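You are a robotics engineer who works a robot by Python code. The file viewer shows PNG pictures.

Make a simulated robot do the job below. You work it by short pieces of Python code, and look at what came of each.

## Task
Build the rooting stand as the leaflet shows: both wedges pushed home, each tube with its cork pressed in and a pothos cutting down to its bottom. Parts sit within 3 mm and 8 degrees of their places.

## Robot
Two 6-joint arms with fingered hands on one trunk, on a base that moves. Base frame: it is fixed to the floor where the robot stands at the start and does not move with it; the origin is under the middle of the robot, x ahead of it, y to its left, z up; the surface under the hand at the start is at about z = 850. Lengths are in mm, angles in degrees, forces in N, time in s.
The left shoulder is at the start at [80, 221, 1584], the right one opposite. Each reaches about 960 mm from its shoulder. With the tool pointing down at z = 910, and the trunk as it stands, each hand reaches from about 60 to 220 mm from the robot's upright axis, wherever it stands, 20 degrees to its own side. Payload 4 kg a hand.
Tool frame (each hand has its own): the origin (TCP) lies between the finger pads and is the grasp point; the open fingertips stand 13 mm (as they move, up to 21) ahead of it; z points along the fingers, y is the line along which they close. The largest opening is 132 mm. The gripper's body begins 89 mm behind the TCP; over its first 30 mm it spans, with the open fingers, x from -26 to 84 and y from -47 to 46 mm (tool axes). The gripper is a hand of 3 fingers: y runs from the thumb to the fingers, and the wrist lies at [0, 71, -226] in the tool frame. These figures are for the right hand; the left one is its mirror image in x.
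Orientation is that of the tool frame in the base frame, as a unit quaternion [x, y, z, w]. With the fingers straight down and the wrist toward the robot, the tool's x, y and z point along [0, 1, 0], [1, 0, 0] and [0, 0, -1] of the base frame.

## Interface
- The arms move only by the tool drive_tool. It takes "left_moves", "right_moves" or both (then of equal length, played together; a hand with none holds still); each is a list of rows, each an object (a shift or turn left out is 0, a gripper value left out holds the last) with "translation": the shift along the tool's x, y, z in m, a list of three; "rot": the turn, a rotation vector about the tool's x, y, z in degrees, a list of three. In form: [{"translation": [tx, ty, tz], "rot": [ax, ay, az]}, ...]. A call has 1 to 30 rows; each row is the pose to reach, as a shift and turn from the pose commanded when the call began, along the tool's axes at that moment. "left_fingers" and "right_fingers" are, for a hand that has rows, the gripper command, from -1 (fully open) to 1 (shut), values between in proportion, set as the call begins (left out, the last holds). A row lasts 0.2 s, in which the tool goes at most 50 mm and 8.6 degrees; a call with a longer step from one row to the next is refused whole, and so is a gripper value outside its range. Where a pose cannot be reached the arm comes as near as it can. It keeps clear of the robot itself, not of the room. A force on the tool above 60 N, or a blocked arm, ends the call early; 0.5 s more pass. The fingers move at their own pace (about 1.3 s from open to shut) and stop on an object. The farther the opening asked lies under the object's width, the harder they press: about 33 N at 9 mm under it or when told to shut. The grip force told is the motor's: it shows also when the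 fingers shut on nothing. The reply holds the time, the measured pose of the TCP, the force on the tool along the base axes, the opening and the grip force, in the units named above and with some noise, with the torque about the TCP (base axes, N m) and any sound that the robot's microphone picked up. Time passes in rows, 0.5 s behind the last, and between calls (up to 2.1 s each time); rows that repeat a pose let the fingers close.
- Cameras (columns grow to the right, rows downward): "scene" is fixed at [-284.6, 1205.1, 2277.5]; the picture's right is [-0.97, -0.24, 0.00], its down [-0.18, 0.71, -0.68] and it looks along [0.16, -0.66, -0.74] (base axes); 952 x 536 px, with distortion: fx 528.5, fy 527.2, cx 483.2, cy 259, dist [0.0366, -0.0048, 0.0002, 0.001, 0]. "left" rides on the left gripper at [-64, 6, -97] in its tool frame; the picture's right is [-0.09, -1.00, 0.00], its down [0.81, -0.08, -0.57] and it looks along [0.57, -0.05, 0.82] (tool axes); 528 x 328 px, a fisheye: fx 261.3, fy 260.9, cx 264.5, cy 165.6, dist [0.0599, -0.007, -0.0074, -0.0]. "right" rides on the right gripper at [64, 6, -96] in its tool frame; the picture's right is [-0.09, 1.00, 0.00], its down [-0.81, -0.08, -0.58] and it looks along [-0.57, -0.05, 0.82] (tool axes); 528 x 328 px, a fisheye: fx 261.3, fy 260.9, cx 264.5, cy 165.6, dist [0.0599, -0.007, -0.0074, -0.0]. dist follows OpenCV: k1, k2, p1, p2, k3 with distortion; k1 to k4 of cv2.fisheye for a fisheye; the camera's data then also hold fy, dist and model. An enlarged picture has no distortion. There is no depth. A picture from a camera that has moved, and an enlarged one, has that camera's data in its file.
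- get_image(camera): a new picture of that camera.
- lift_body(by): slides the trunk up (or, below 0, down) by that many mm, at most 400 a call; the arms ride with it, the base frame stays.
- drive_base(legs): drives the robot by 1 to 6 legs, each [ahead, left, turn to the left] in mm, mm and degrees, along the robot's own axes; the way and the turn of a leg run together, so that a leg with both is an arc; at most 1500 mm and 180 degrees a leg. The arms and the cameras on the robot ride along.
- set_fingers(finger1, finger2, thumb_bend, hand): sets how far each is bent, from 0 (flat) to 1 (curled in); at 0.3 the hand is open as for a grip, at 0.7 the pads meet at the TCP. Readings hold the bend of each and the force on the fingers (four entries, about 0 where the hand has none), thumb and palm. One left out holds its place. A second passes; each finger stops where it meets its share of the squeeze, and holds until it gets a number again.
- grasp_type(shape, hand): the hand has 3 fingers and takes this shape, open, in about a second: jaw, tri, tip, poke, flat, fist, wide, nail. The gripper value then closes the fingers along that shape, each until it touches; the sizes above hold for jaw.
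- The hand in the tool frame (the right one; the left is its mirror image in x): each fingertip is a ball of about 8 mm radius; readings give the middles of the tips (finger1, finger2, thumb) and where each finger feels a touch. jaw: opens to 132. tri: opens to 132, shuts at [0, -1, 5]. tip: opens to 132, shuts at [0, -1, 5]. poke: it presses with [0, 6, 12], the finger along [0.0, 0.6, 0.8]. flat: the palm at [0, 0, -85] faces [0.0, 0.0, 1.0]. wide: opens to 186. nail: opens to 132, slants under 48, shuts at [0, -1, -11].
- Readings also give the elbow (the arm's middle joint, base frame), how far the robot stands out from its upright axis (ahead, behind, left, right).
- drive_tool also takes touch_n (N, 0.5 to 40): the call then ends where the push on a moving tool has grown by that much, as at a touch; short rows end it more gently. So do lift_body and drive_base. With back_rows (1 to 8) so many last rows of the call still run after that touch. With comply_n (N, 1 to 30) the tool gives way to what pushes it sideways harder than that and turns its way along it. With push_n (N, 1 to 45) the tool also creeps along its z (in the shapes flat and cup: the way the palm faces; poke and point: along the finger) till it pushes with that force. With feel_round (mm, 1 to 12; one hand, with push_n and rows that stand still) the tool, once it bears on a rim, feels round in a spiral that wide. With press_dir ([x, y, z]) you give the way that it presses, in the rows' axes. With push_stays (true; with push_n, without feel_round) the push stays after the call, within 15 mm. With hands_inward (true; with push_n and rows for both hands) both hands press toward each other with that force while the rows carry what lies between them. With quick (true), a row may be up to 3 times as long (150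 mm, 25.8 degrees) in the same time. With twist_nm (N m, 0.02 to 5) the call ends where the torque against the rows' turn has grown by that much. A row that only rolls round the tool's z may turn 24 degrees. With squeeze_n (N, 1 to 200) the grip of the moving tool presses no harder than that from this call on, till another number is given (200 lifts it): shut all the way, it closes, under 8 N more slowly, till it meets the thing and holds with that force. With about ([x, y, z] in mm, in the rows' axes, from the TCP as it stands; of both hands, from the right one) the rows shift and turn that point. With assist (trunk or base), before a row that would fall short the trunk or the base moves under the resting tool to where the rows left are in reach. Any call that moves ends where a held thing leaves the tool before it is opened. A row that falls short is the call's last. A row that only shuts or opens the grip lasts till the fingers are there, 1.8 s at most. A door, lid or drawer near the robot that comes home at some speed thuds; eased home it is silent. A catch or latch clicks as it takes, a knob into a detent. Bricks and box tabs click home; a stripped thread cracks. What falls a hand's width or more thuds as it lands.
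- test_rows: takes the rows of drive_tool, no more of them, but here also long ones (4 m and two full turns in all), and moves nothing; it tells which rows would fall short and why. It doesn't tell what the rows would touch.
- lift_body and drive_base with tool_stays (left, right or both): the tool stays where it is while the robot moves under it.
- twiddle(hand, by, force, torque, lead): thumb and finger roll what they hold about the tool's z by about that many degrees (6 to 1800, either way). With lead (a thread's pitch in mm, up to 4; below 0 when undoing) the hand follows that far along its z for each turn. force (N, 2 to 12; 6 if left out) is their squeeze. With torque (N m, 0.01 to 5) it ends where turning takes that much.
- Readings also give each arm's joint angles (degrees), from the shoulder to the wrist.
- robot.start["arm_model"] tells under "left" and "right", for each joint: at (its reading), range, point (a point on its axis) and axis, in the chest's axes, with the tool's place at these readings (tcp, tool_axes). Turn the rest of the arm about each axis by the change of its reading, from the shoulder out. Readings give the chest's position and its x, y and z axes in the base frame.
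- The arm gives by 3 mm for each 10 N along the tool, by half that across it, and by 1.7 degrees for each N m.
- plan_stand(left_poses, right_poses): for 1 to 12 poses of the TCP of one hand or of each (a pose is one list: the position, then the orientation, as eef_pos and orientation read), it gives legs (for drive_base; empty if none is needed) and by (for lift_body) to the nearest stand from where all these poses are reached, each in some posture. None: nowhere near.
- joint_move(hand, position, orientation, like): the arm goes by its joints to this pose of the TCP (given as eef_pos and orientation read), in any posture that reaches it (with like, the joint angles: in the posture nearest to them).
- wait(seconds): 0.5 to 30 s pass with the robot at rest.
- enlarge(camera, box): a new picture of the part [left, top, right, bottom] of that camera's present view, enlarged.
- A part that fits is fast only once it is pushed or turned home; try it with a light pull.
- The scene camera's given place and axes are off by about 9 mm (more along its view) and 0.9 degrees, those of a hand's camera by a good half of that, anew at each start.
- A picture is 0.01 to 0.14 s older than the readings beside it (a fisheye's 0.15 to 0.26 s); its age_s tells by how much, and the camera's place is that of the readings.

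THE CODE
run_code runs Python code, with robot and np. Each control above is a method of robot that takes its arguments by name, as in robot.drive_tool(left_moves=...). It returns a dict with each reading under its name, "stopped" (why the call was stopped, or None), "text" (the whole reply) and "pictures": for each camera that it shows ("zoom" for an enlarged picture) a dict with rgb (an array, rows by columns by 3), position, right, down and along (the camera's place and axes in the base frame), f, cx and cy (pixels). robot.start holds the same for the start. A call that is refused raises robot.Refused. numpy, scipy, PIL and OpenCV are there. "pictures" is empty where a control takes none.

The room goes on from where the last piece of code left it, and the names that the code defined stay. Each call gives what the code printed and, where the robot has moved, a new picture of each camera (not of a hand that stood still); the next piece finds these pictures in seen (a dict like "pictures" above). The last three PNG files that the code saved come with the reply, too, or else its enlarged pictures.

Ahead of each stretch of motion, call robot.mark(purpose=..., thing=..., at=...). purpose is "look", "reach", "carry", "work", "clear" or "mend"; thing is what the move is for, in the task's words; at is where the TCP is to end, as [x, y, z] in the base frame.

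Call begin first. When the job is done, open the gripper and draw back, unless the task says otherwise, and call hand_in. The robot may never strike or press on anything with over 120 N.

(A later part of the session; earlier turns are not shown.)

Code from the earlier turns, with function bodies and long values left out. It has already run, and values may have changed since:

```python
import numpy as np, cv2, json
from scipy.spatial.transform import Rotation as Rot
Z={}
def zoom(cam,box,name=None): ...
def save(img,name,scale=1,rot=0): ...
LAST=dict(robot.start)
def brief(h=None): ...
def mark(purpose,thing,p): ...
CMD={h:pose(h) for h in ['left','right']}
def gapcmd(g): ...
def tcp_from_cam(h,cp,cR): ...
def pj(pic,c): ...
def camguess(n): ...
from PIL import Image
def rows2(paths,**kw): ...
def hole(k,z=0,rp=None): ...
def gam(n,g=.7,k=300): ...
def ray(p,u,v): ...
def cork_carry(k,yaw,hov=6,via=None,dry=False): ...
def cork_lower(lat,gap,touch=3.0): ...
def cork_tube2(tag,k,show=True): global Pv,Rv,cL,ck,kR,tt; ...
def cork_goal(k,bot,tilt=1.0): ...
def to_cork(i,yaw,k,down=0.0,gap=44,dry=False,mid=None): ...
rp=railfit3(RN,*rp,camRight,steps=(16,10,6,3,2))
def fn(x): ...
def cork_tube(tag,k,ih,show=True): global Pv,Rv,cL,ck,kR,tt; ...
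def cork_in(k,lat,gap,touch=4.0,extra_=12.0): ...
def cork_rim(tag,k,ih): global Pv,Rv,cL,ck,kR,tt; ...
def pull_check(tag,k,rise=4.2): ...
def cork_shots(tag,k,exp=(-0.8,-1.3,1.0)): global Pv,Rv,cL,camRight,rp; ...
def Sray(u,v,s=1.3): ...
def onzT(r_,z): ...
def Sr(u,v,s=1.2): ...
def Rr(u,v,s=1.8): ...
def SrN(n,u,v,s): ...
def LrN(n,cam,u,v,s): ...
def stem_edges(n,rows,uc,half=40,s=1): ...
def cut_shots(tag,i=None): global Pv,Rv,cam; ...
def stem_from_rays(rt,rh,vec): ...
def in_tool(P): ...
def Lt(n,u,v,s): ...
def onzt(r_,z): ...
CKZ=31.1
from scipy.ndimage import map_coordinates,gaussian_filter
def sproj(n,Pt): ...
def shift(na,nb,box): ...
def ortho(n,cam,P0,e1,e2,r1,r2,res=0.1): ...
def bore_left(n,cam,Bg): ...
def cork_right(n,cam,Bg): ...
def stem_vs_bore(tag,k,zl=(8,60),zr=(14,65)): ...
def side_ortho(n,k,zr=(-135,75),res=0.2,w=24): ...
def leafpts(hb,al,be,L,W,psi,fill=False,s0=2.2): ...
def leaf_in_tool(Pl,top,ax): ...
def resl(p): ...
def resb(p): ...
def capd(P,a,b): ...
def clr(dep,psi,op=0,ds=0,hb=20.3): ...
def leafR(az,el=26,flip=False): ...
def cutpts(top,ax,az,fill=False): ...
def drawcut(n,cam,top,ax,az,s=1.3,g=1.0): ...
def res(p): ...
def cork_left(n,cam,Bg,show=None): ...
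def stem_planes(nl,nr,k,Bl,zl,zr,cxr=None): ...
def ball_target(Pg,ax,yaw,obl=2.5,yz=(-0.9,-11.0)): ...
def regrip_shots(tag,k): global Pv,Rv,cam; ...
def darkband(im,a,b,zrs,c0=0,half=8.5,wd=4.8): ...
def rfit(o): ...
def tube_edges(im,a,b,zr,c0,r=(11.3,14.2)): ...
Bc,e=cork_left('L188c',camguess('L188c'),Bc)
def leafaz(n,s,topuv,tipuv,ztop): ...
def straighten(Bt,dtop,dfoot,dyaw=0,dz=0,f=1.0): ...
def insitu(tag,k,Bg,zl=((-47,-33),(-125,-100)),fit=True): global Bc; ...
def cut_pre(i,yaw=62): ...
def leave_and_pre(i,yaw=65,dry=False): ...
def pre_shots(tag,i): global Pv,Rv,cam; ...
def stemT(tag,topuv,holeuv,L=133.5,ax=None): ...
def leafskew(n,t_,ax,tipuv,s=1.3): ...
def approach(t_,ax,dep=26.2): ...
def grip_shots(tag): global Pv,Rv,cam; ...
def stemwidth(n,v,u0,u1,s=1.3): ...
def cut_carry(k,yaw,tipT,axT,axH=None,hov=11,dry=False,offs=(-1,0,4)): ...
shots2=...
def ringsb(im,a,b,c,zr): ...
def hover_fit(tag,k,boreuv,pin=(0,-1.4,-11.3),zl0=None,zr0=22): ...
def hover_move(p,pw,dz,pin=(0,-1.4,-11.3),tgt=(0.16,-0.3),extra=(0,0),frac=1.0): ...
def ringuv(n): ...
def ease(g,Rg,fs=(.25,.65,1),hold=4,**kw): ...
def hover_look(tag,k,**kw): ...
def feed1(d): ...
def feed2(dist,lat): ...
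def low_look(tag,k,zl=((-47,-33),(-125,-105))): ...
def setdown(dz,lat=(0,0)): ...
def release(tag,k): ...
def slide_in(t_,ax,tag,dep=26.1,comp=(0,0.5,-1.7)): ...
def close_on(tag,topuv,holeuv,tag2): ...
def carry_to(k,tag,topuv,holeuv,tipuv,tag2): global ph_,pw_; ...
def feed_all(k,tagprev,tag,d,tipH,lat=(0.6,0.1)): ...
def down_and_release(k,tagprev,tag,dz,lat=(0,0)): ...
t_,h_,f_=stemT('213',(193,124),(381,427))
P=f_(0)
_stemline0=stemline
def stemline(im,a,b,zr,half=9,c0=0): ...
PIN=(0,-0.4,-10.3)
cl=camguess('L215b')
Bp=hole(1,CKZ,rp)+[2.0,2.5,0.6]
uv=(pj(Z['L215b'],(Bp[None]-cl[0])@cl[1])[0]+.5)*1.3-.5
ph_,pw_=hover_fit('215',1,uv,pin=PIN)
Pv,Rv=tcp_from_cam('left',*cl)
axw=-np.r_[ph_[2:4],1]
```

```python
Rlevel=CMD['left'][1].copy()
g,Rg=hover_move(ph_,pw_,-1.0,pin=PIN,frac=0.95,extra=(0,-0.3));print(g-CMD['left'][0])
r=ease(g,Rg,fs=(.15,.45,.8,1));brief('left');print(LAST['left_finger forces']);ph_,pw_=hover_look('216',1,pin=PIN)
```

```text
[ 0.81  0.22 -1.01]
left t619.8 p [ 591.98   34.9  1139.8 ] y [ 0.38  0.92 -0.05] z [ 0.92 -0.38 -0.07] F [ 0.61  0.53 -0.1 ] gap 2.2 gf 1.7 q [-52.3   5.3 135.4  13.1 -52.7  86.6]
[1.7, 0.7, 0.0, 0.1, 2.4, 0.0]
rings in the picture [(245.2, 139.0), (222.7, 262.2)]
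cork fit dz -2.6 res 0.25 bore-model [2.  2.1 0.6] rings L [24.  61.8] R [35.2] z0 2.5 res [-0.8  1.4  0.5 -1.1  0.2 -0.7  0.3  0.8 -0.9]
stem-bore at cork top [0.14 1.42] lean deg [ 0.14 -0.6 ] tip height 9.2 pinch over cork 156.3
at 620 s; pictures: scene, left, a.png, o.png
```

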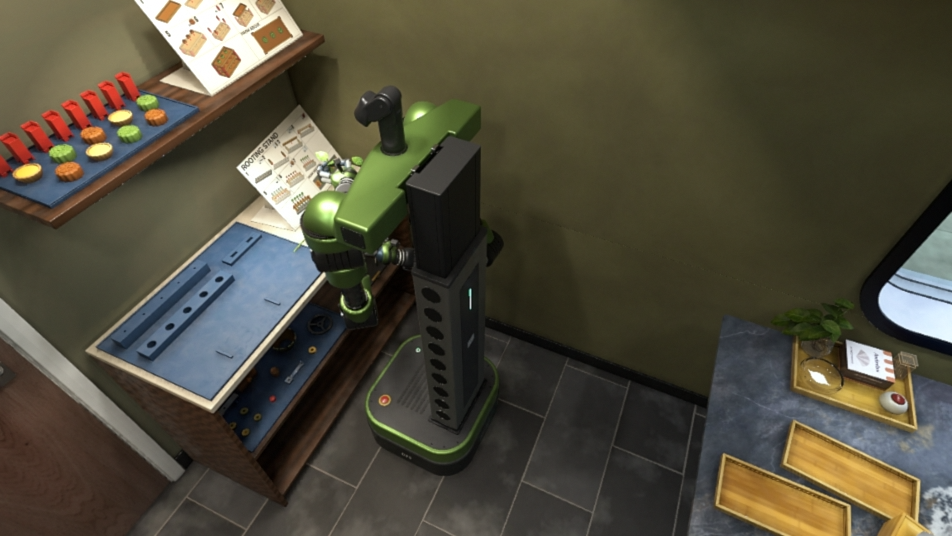

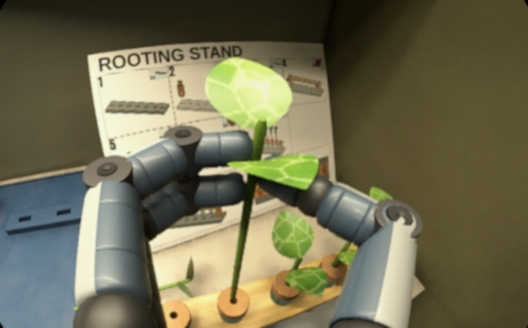

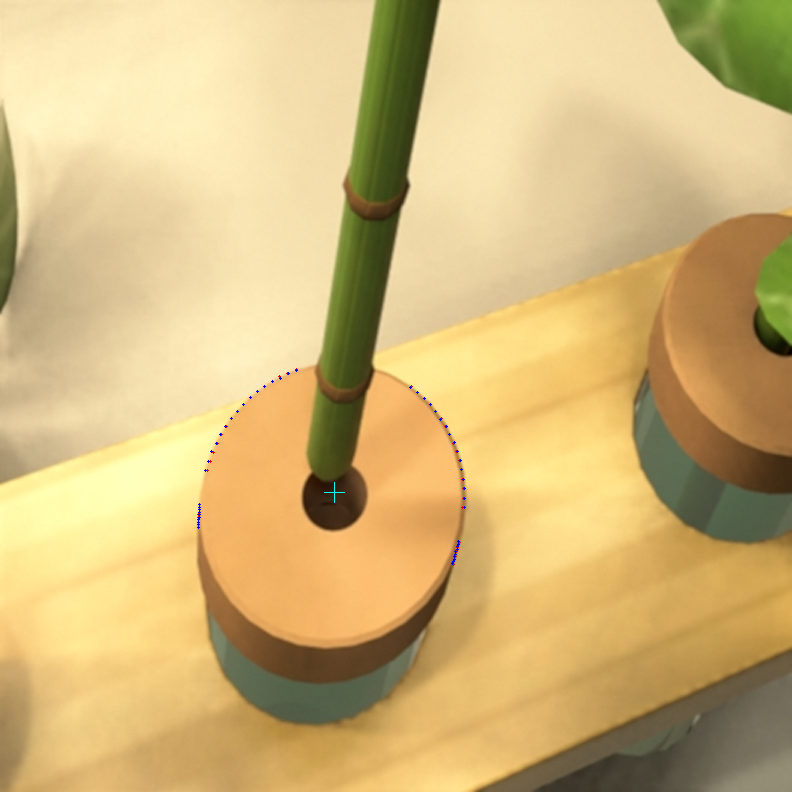

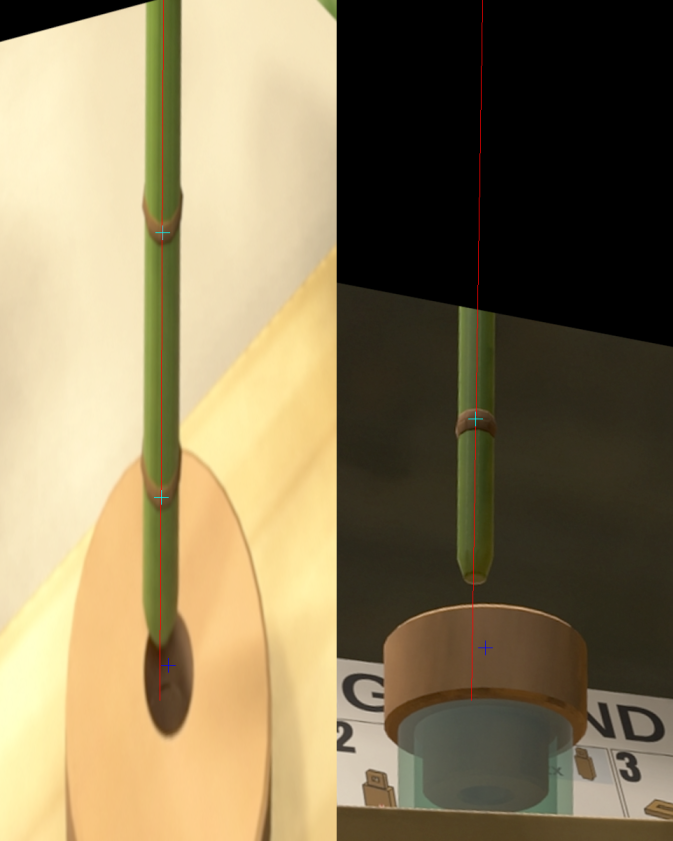

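```python
feed1((0.0,-1.35));shots2('217',1);a_,b_=ringuv('L216b')[0],ringuv('L217b')[0];print('ring',np.round(a_,1),np.round(b_,1))
if np.abs(np.subtract(a_,b_)).max()>3.5: save(Z['L217b'],'a.png',1.1);save(gam('R217',.7,330),'b.png',1.1);print('stopped')
else:
    p0,R0=CMD['left'];dist=124.6+9.2-18-5.0;fs=np.array([4,10,17,25,34,44,55,66,77,87,96,103,108,111,112,112,112,112,112])/112
    pc=p0+R0@np.array(PIN);ang=np.arcsin(R0[2,1]);print('roll',np.degrees(ang));W=[]
    for f in fs:
        u=np.clip((f-0.55)/0.4,0,1);R=R0@Rot.from_euler('z',ang*u).as_matrix()
        W.append((pc+np.array([0.5,0.0,0])*min(1,0.4+f)+R0[:,1]*[1,1,0]*0.6*u-[0,0,dist*f]-R@np.array(PIN),R))
    print(W[-1][1][:,1].round(3))
    if abs(W[-1][1][2,1])<0.01:
        mark('carry','pothos cutting into the tube',W[-1][0]);r=rows2({'left':W});brief('left');print(LAST['left_mean force'],LAST['left_finger forces'],r.get('left_touch'))
        low_look('218',1);save(Z['L218a'],'c.png',1.0)
```

```text
left t622.1 p [ 592.26   34.04 1121.9 ] y [ 0.38  0.92 -0.05] z [ 0.92 -0.39 -0.07] F [-0.39 -0.59 -0.5 ] gap 2.2 gf 2.2 q [-52.4   3.4 133.8  13.5 -49.3  85.7]
[1.5, 0.8, 0.0, 0.1, 2.5, 0.0] [[-10.8, 1.7, -10.9], [11.4, 3.2, -9.0], [-1.9, -3.2, -10.3]]
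ring [245.2 139. ] [244.7 138.8]
roll -3.1808720851894483
[ 0.38  0.92 -0.11]
at 622 s; pictures: scene, left, 1624_zoom.png, 1625_zoom.png, 1626_zoom.png
```

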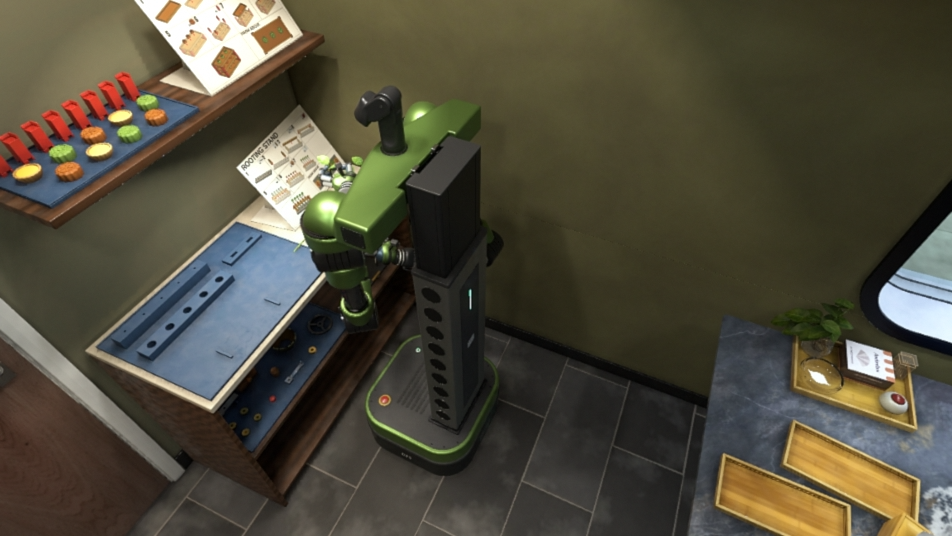

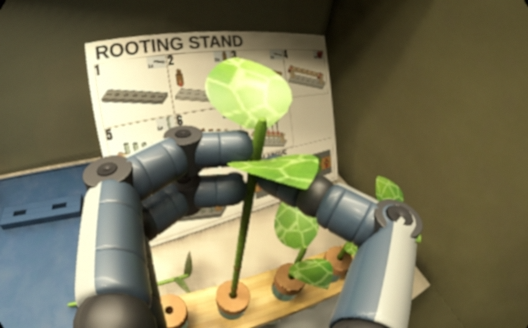

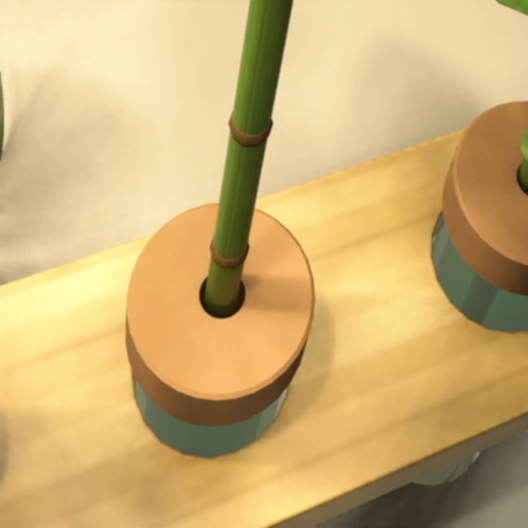

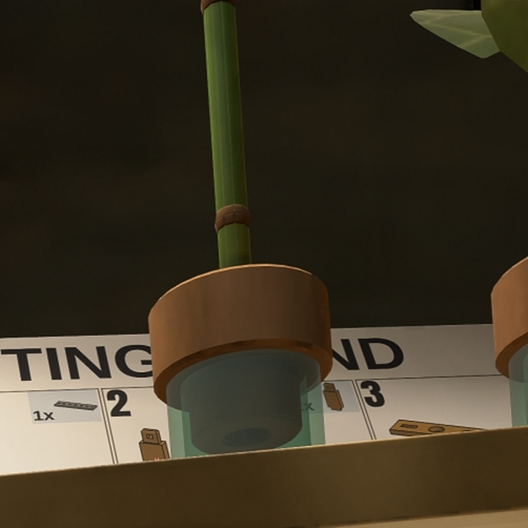

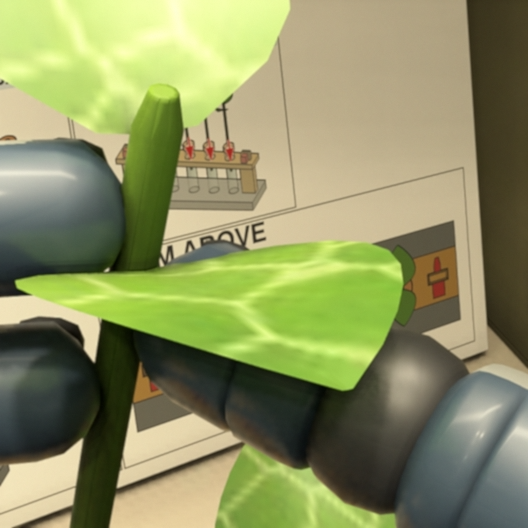

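```python
W=[]
for f in fs:
    u=np.clip((f-0.55)/0.4,0,1);R=R0@Rot.from_euler('z',-ang*0.92*u).as_matrix()
    W.append((pc+np.array([0.5,0.0,0])*min(1,0.4+f)+R0[:,1]*[1,1,0]*0.6*u-[0,0,dist*f]-R@np.array(PIN),R))
print(W[-1][1][:,1].round(3))
if abs(W[-1][1][2,1])<0.01:
    mark('carry','pothos cutting into the tube',W[-1][0]);r=rows2({'left':W});brief('left');print(LAST['left_mean force'],LAST['left_finger forces'],r.get('left_touch'))
    low_look('218',1);save(Z['L218a'],'c.png',1.0)
```

```text
[ 0.39  0.92 -0.01]
left t625.9 p [ 592.32   34.25 1011.2 ] y [ 0.38  0.93 -0.01] z [ 0.92 -0.38 -0.07] F [-0.82  0.04 -0.5 ] gap 2.2 gf 2.1 q [-52.3  -5.9 123.   19.8 -31.5  75.2]
[-0.36, -0.41, -0.06] [1.6, 0.7, 0.0, 0.1, 2.5, 0.0] [[-11.3, 2.4, -10.0], [12.3, 2.7, -9.0], [-0.9, -2.9, -10.7]]
right: cork -3.11 tube(-57) -2.90 | stem-tube top 0.14 foot -5.89 (res 0.03) er [-0.13 -0.99]
cork in tool [29.4   0.16 -6.38] res 0.56
left el [-0.4  -0.91] D 91.5 H 107.3
[[-125.  -121.  -117.  -113.  -109.  -105.   -43.   -39.   -35. ]
 [  -4.7   -4.1   -3.9   -0.7   -8.2   -4.1   -1.9   -1.7   -1.6]]
at 626 s; pictures: scene, left, a.png, b.png, c.png
```

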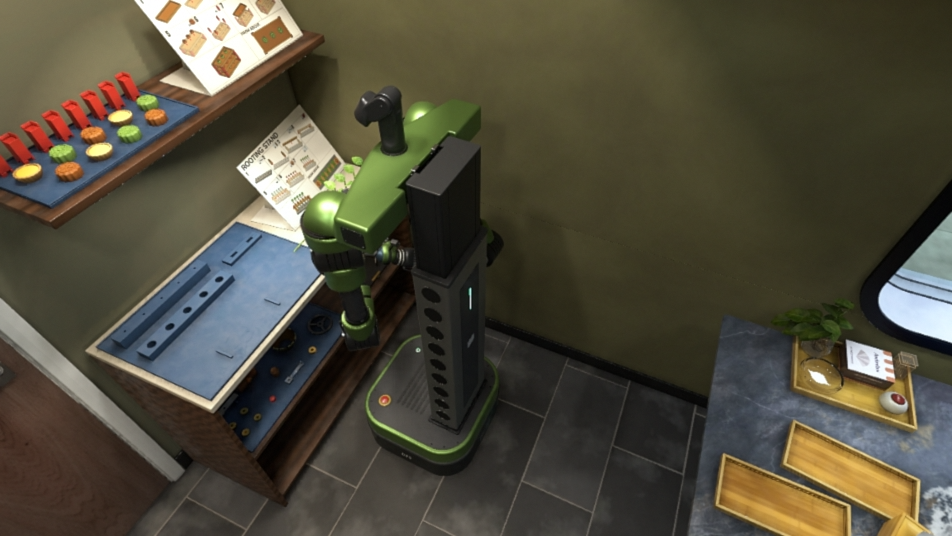

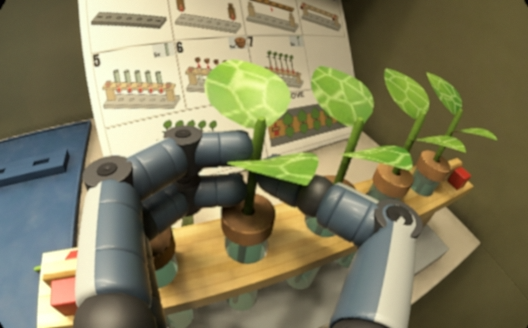

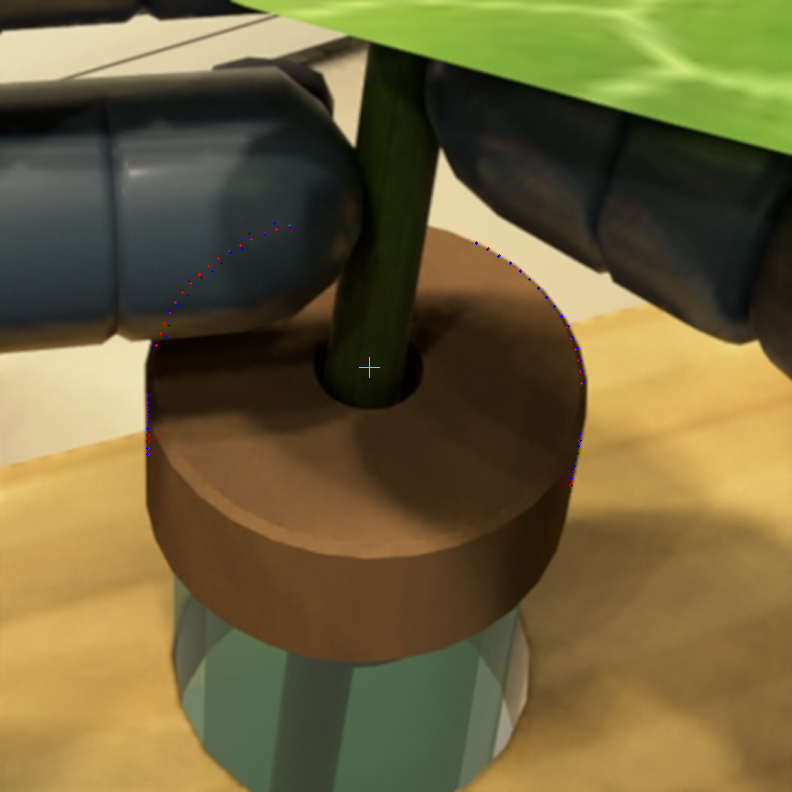

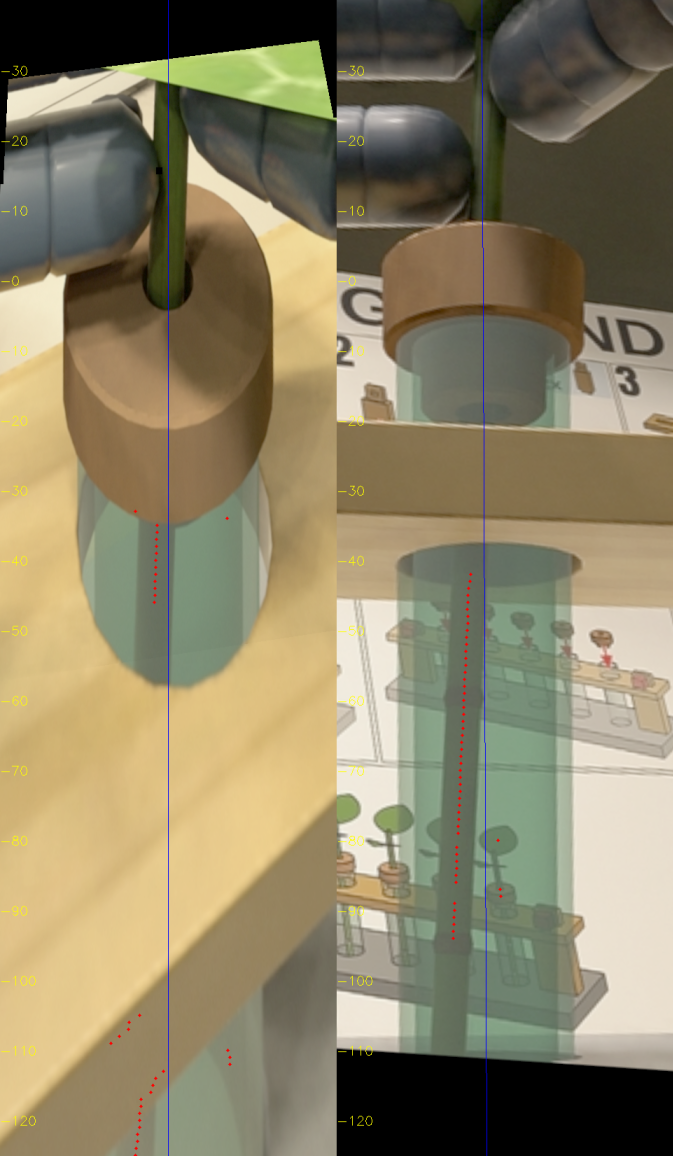

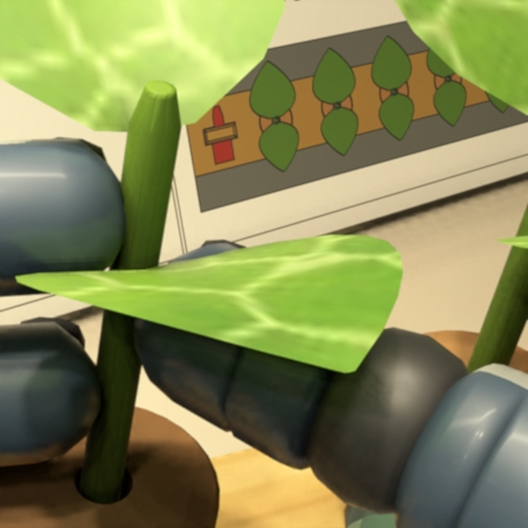

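```python
p0,R0=CMD['left'];g=p0+R0@np.array([0,2.0,-0.6]);g[2]=p0[2]-1.5
mark('carry','pothos cutting: right it in the tube',g)
r=ease(g,R0,fs=(.3,.7,1),hold=3);brief('left');print(LAST['left_mean force'],LAST['left_finger forces'],r.get('left_touch'))
low_look('219',1);Image.fromarray(np.hstack([Z[k]['rgb'] for k in('L214a','L218a','L219a')])).save('c.png')
```

```text
left t627.2 p [ 593.78   37.61 1009.6 ] y [ 0.38  0.93 -0.01] z [ 0.92 -0.38 -0.07] F [-0.18  0.37  0.3 ] gap 2.1 gf 2.0 q [-52.   -6.3 123.   20.5 -31.3  74.6]
[-0.78, -0.3, 0.02] [2.0, 0.1, 0.0, 0.0, 2.6, 0.1] [[-11.4, 1.6, -9.3], None, [-0.6, -3.5, -10.3]]
right: cork -3.23 tube(-57) -2.92 | stem-tube top -0.82 foot -2.22 (res 0.03) er [-0.13 -0.99]
cork in tool [27.37 -1.8  -5.67] res 0.29
left el [-0.42 -0.91] D 92.5 H 105.2
[[-125.  -121.  -117.  -113.  -109.  -105.   -43.   -39.   -35. ]
 [  -1.1   -1.1   -0.7   -0.9   -8.4   -4.6   -1.1   -1.1   -1.1]]
at 627 s; pictures: scene, a.png, b.png, c.png
```

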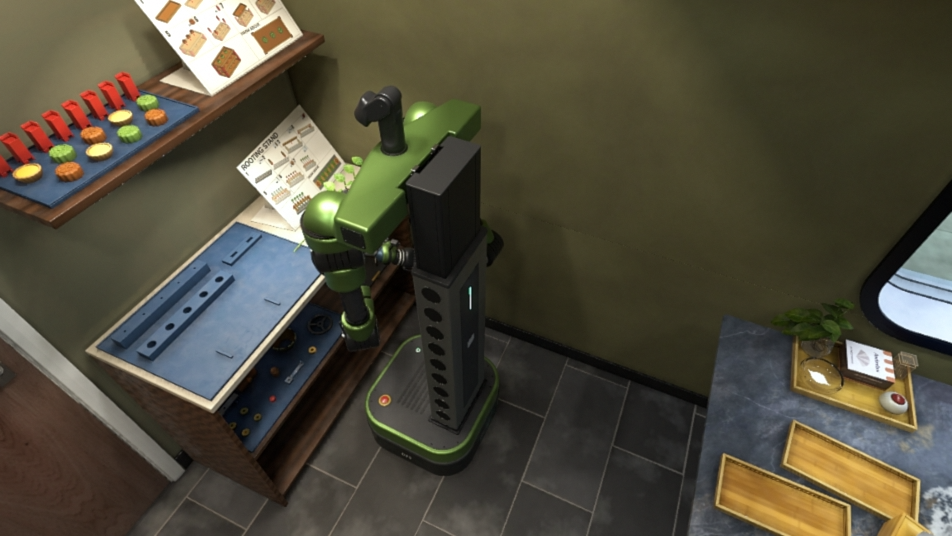

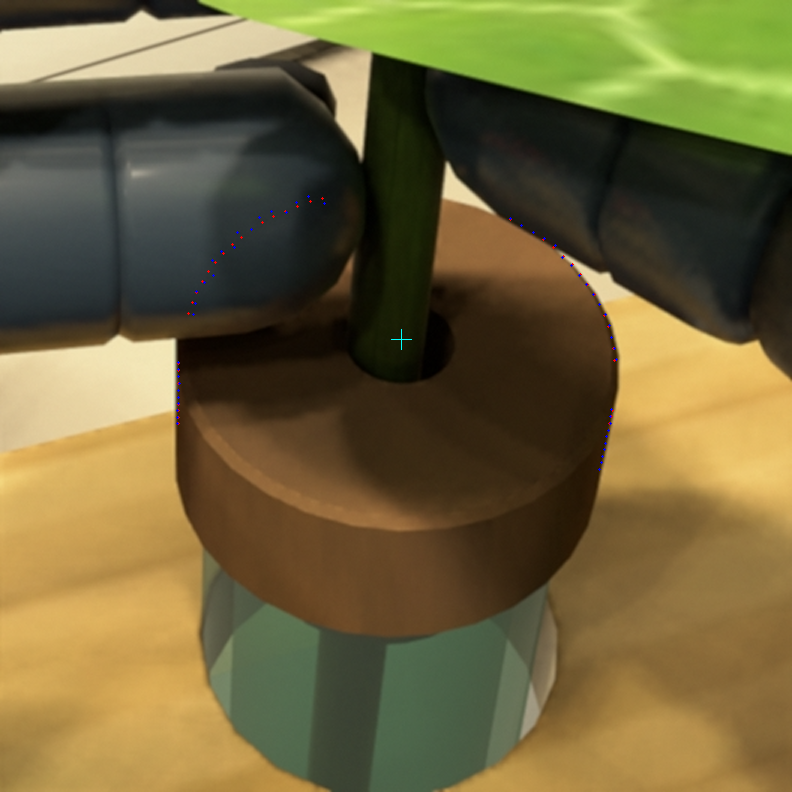

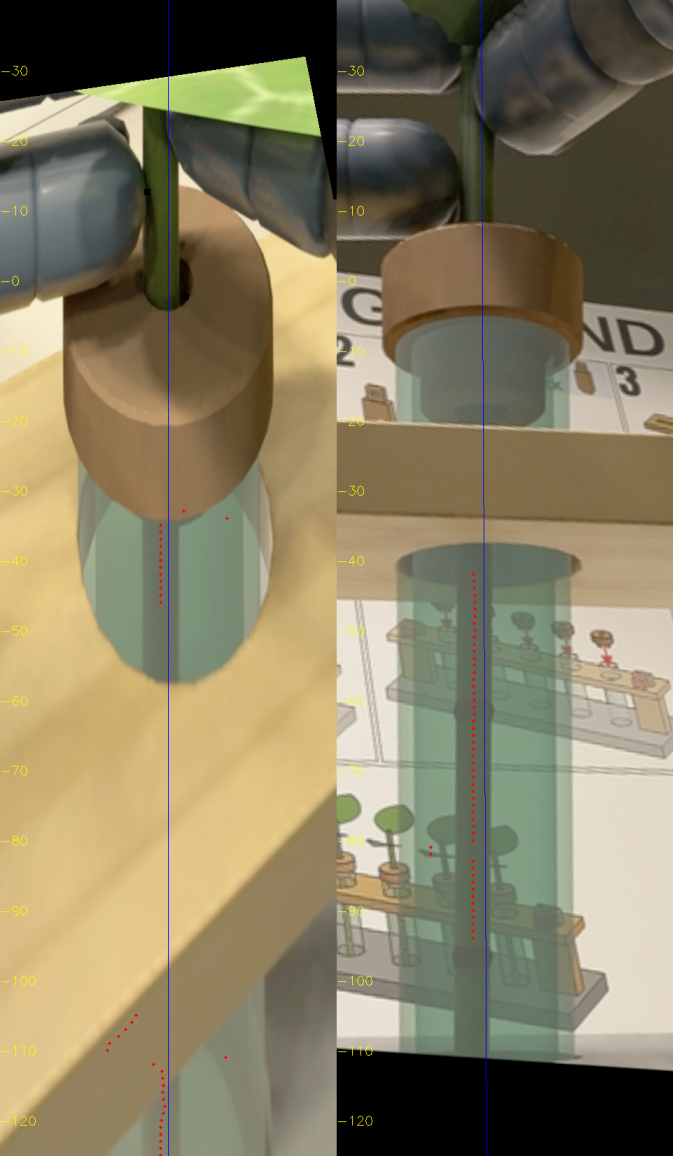

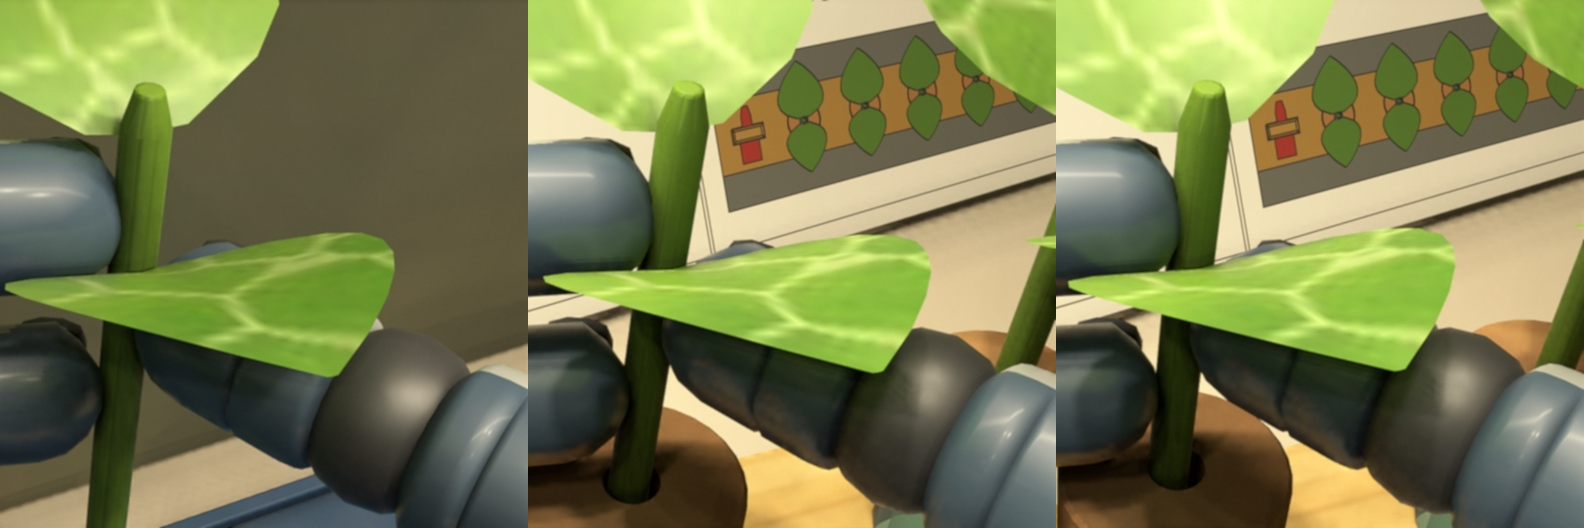

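```python
def enh(n,s=1.3):
    im=gaussian_filter(Z[n]['rgb'].astype(float),(1.5,1.5,0));lo,hi=np.percentile(im,[1,97]);V=np.clip((im-lo)/(hi-lo),0,1)
    return cv2.resize((255*V).astype(np.uint8),None,fx=s,fy=s,interpolation=cv2.INTER_CUBIC)
Z['L219f']=zoom('left',[215,275,268,328]);V=enh('L219f',1.5);cl=camguess('L219f')
for dz,rad,c in((-113.4,12.4,(255,0,0)),(-124.5,10.5,(255,255,0)),(-121.5,1.6,(0,255,255))):
    P=Bc+[-0.3,0.6,dz]+rad*np.stack([np.cos(np.linspace(0,6.28,24)),np.sin(np.linspace(0,6.28,24)),np.zeros(24)],1)
    for u,v in (pj(Z['L219f'],(P-cl[0])@cl[1])+.5)*1.5-.5: cv2.circle(V,(int(u),int(v)),1,c,-1)
Image.fromarray(V).save('a.png')
```

```text
at 627 s; pictures: a.png
```

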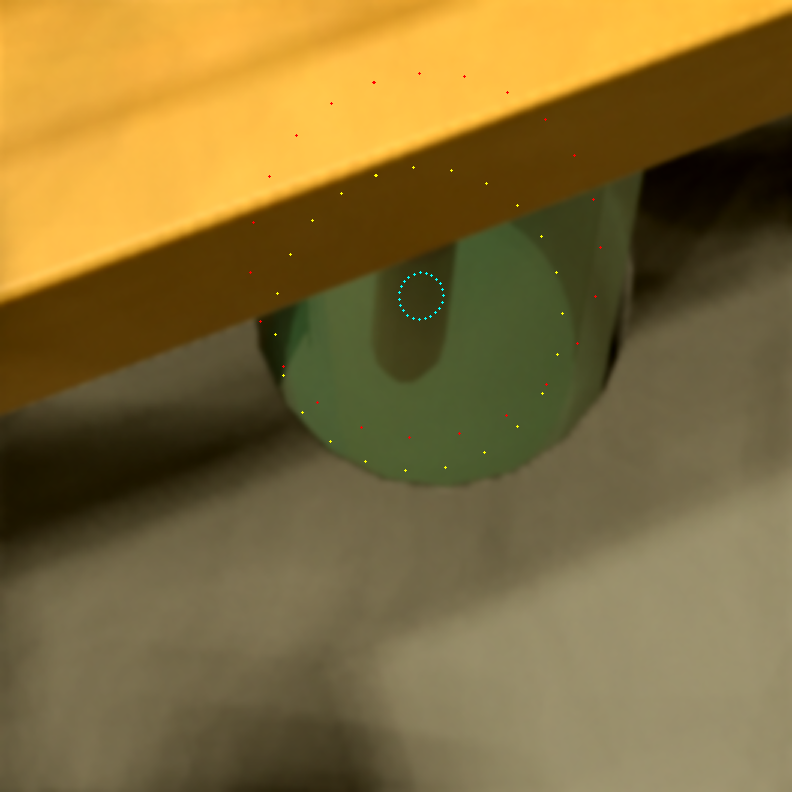

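```python
R0=CMD['left'][1];lat=(R0@np.array([0,0.3,-0.5]))[:2]
setdown(3.4,lat);low_look('220',1);print('top moved',shift('L219a','L220a',(125,78,180,125)))
Z['L220f']=zoom('left',[215,275,268,328]);Image.fromarray(enh('L220f',1.5)).save('c.png')
```

```text
left t628.7 p [ 593.29   37.   1005.5 ] y [ 0.38  0.93 -0.01] z [ 0.92 -0.38 -0.07] F [ 0.24 -0.67 -0.4 ] gap 2.1 gf 1.9 q [-52.   -6.5 122.8  20.9 -30.8  74.2]
mean F [-0.33, -1.08, 0.44] [2.0, 0.2, 0.1, 0.0, 2.6, 0.0] [[-11.5, 1.1, -9.5], None, [0.1, -2.7, -10.3]]
right: cork -3.56 tube(-57) -3.10 | stem-tube top -0.90 foot -2.05 (res 0.03) er [-0.13 -0.99]
cork in tool [24.32 -1.95 -5.35] res 0.41
left el [-0.43 -0.9 ] D 93.1 H 102.1
[[-125.  -121.  -117.  -113.  -109.  -105.   -43.   -39.   -35. ]
 [  -0.7   -0.7   -0.2   -0.3    7.8   -5.4   -1.    -1.    -1. ]]
top moved [-0.47 -0.56]
at 629 s; pictures: scene, a.png, b.png, c.png
```

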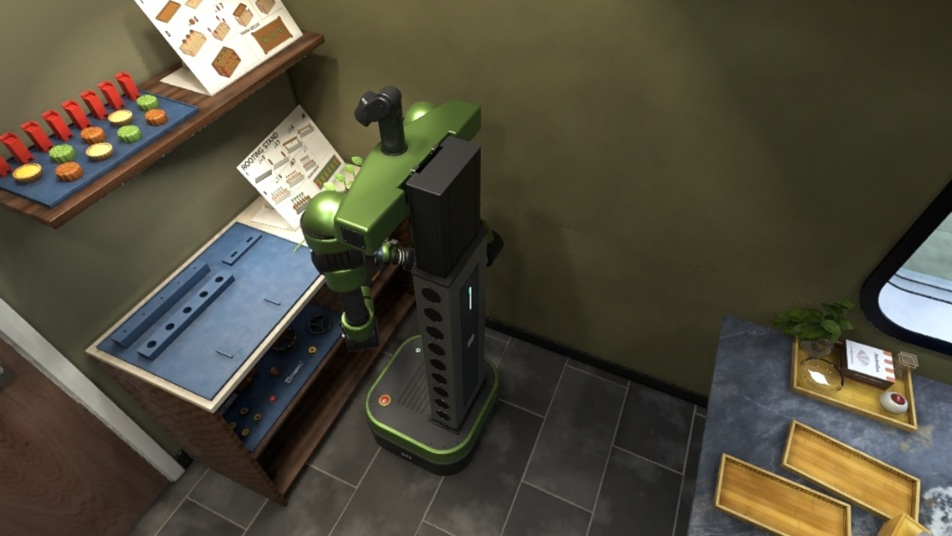

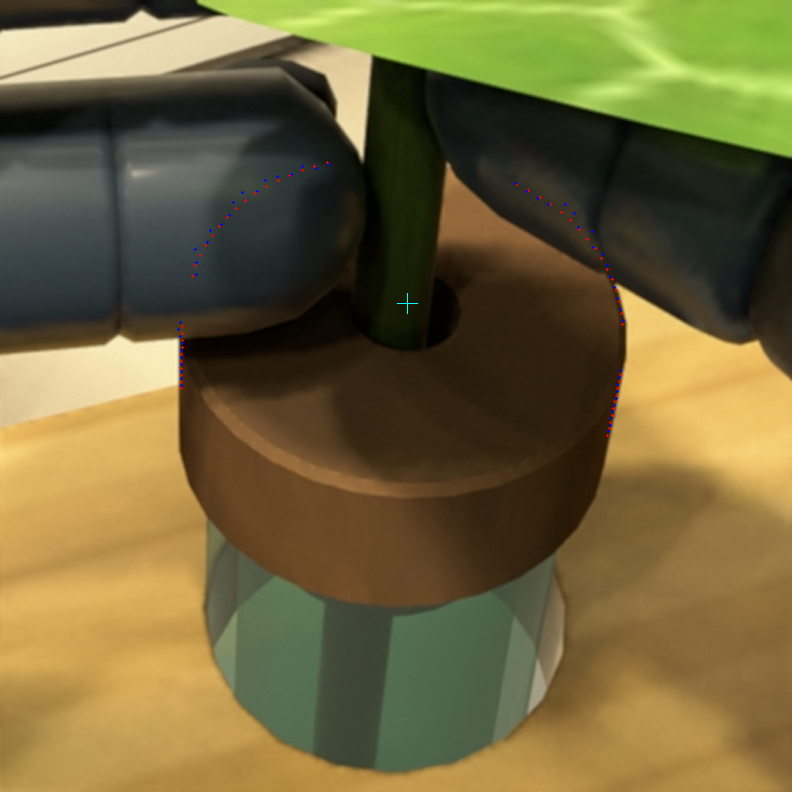

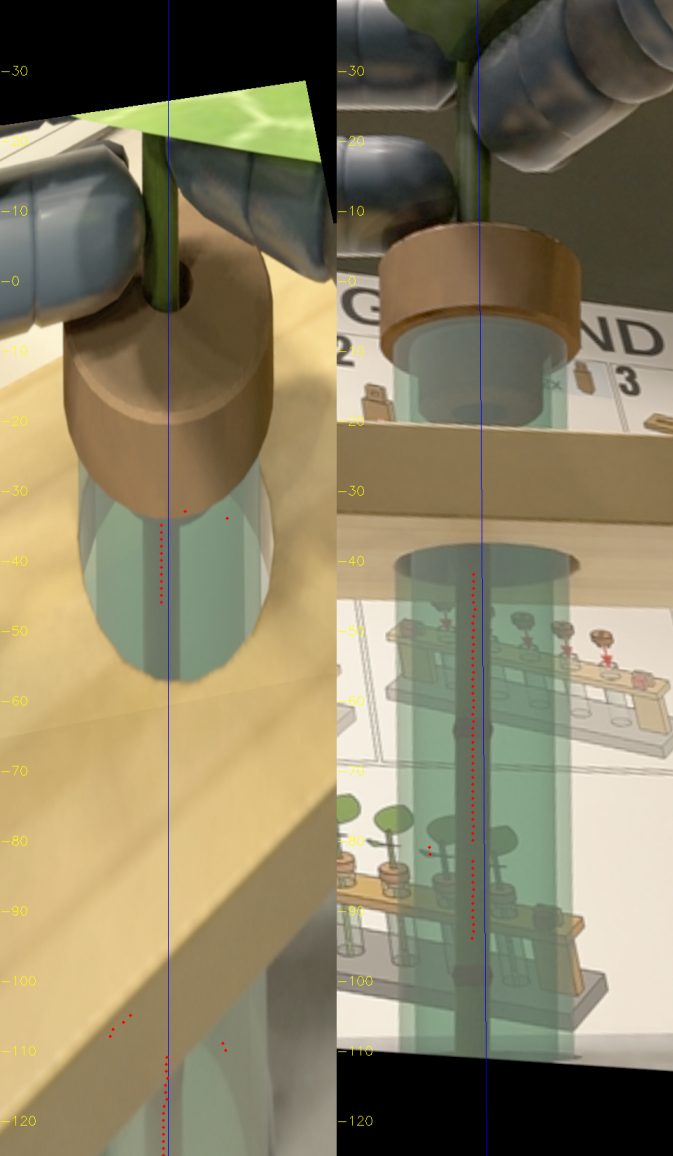

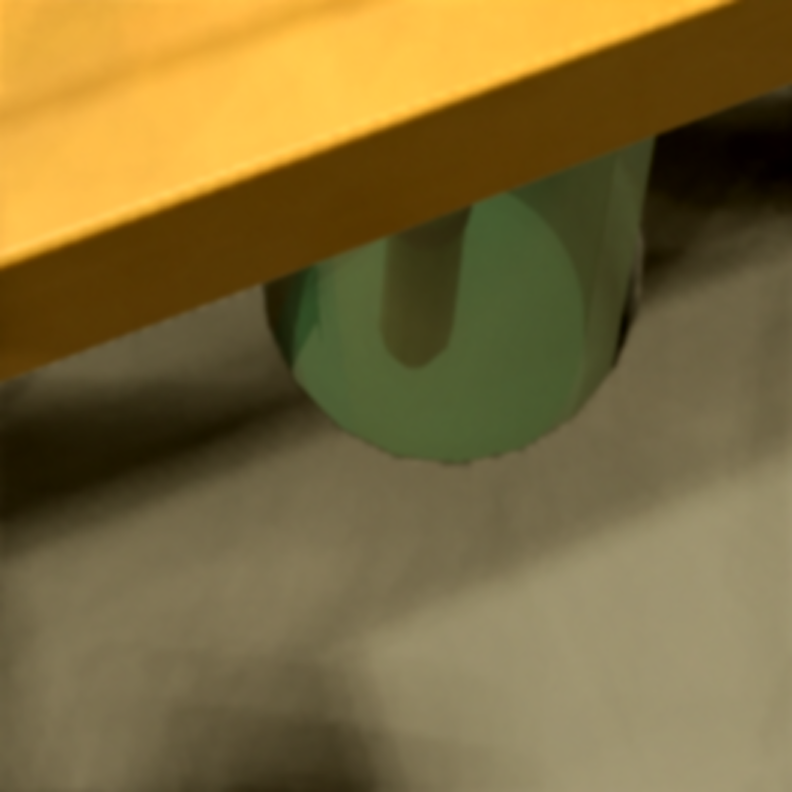

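```python
p0,R0=CMD['left'];r=rows2({'left':[(p0-[0,0,0.45],R0)]*3});print(LAST['left_mean force'])
release('221',1);Z['L221f']=zoom('left',[215,275,268,328]);Image.fromarray(enh('L221f',1.2)).save('c.png')
```

```text
[-0.16, -0.78, 0.94]
left t631.0 p [ 593.47   37.14 1005.4 ] y [ 0.38  0.93 -0.01] z [ 0.92 -0.38 -0.07] F [-0.45  0.22  0.4 ] gap 28.2 gf 0.1 q [-52.   -6.5 122.8  20.9 -30.9  74.1]
[-0.24, 0.03, 0.2] [0.1, 0.0, 0.0, 0.0, 0.1, 0.0]
right: cork -2.84 tube(-57) -2.70 | stem-tube top 0.24 foot -1.52 (res 0.02) er [-0.13 -0.99]
cork in tool [24.5  -3.2  -7.36] res 0.42
left el [-0.44 -0.9 ] D 91.2 H 102.2
[[-125.  -121.  -117.  -113.  -109.  -105.   -43.   -39.   -35. ]
 [  -1.1   -1.    -1.    -0.8   -0.6    8.    -0.4   -0.4   -0.3]]
at 631 s; pictures: scene, left, b.png, a.png, c.png
```

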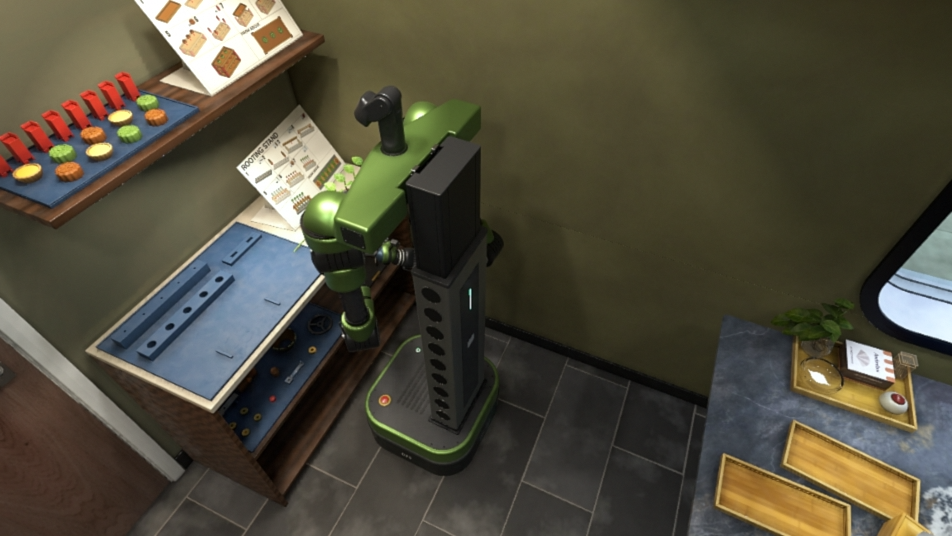

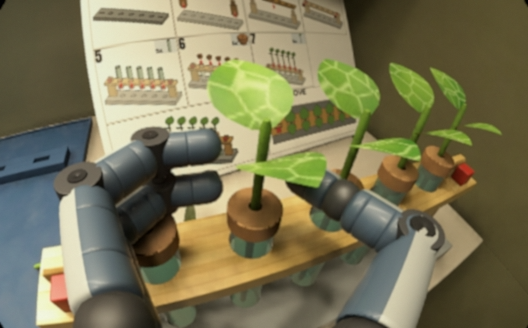

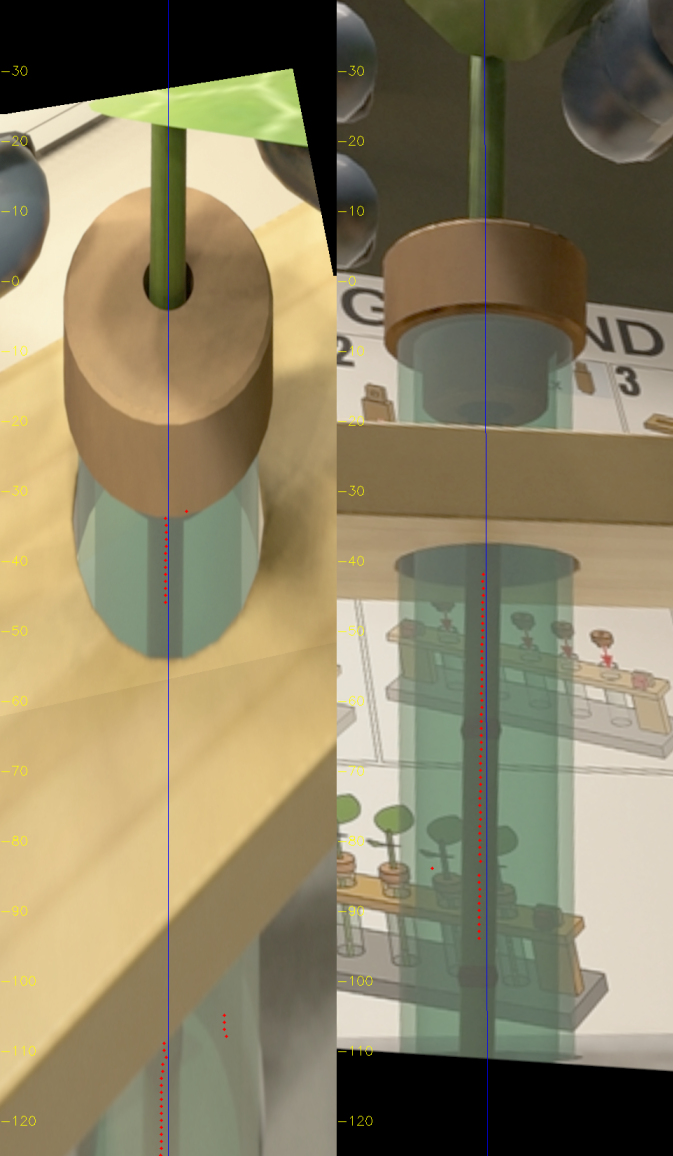

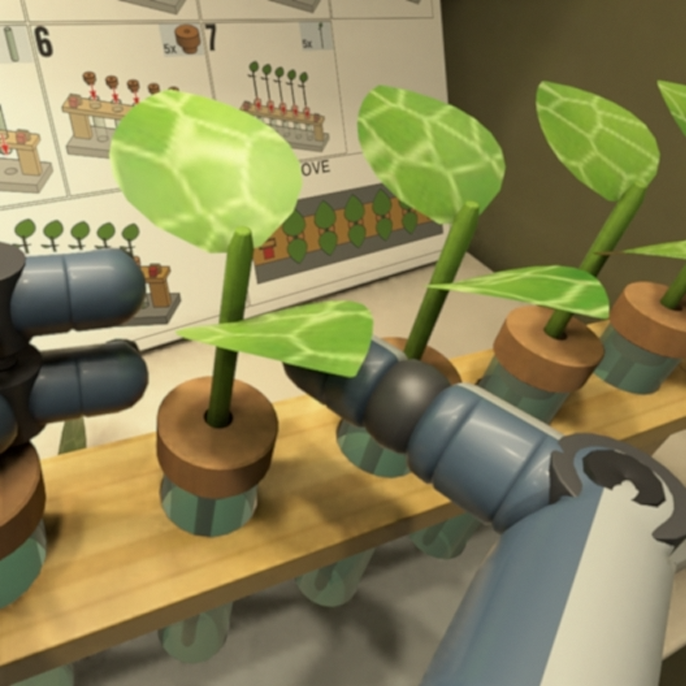

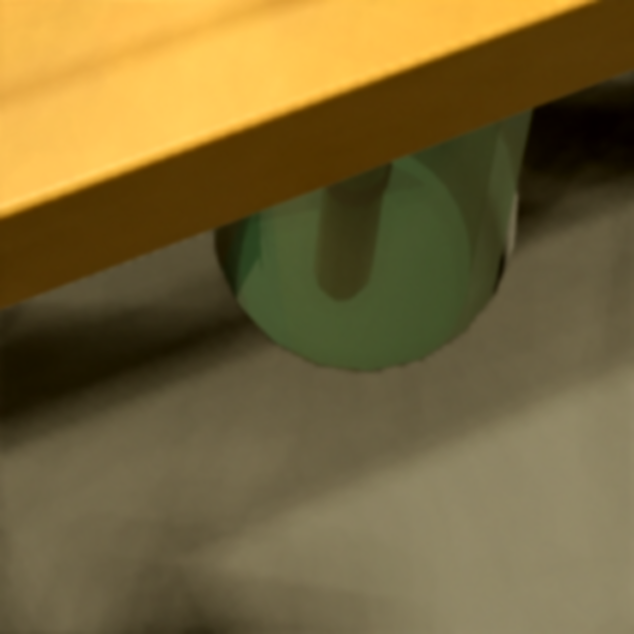

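```python
Z['L222a']=zoom('left',[280,245,333,298]);Z['L222b']=zoom('left',[318,217,371,270])
Image.fromarray(np.hstack([enh('L222a',1.2),enh('L222b',1.2)])).save('a.png')
Z['S222']=zoom('scene',[280,222,320,262]);Z['R222']=zoom('right',[150,130,300,210]);save(gam('R222',.8,300),'b.png',2.0);save(Z['S222'],'c.png',1.0)
```

```text
at 631 s; pictures: a.png, b.png, c.png
```

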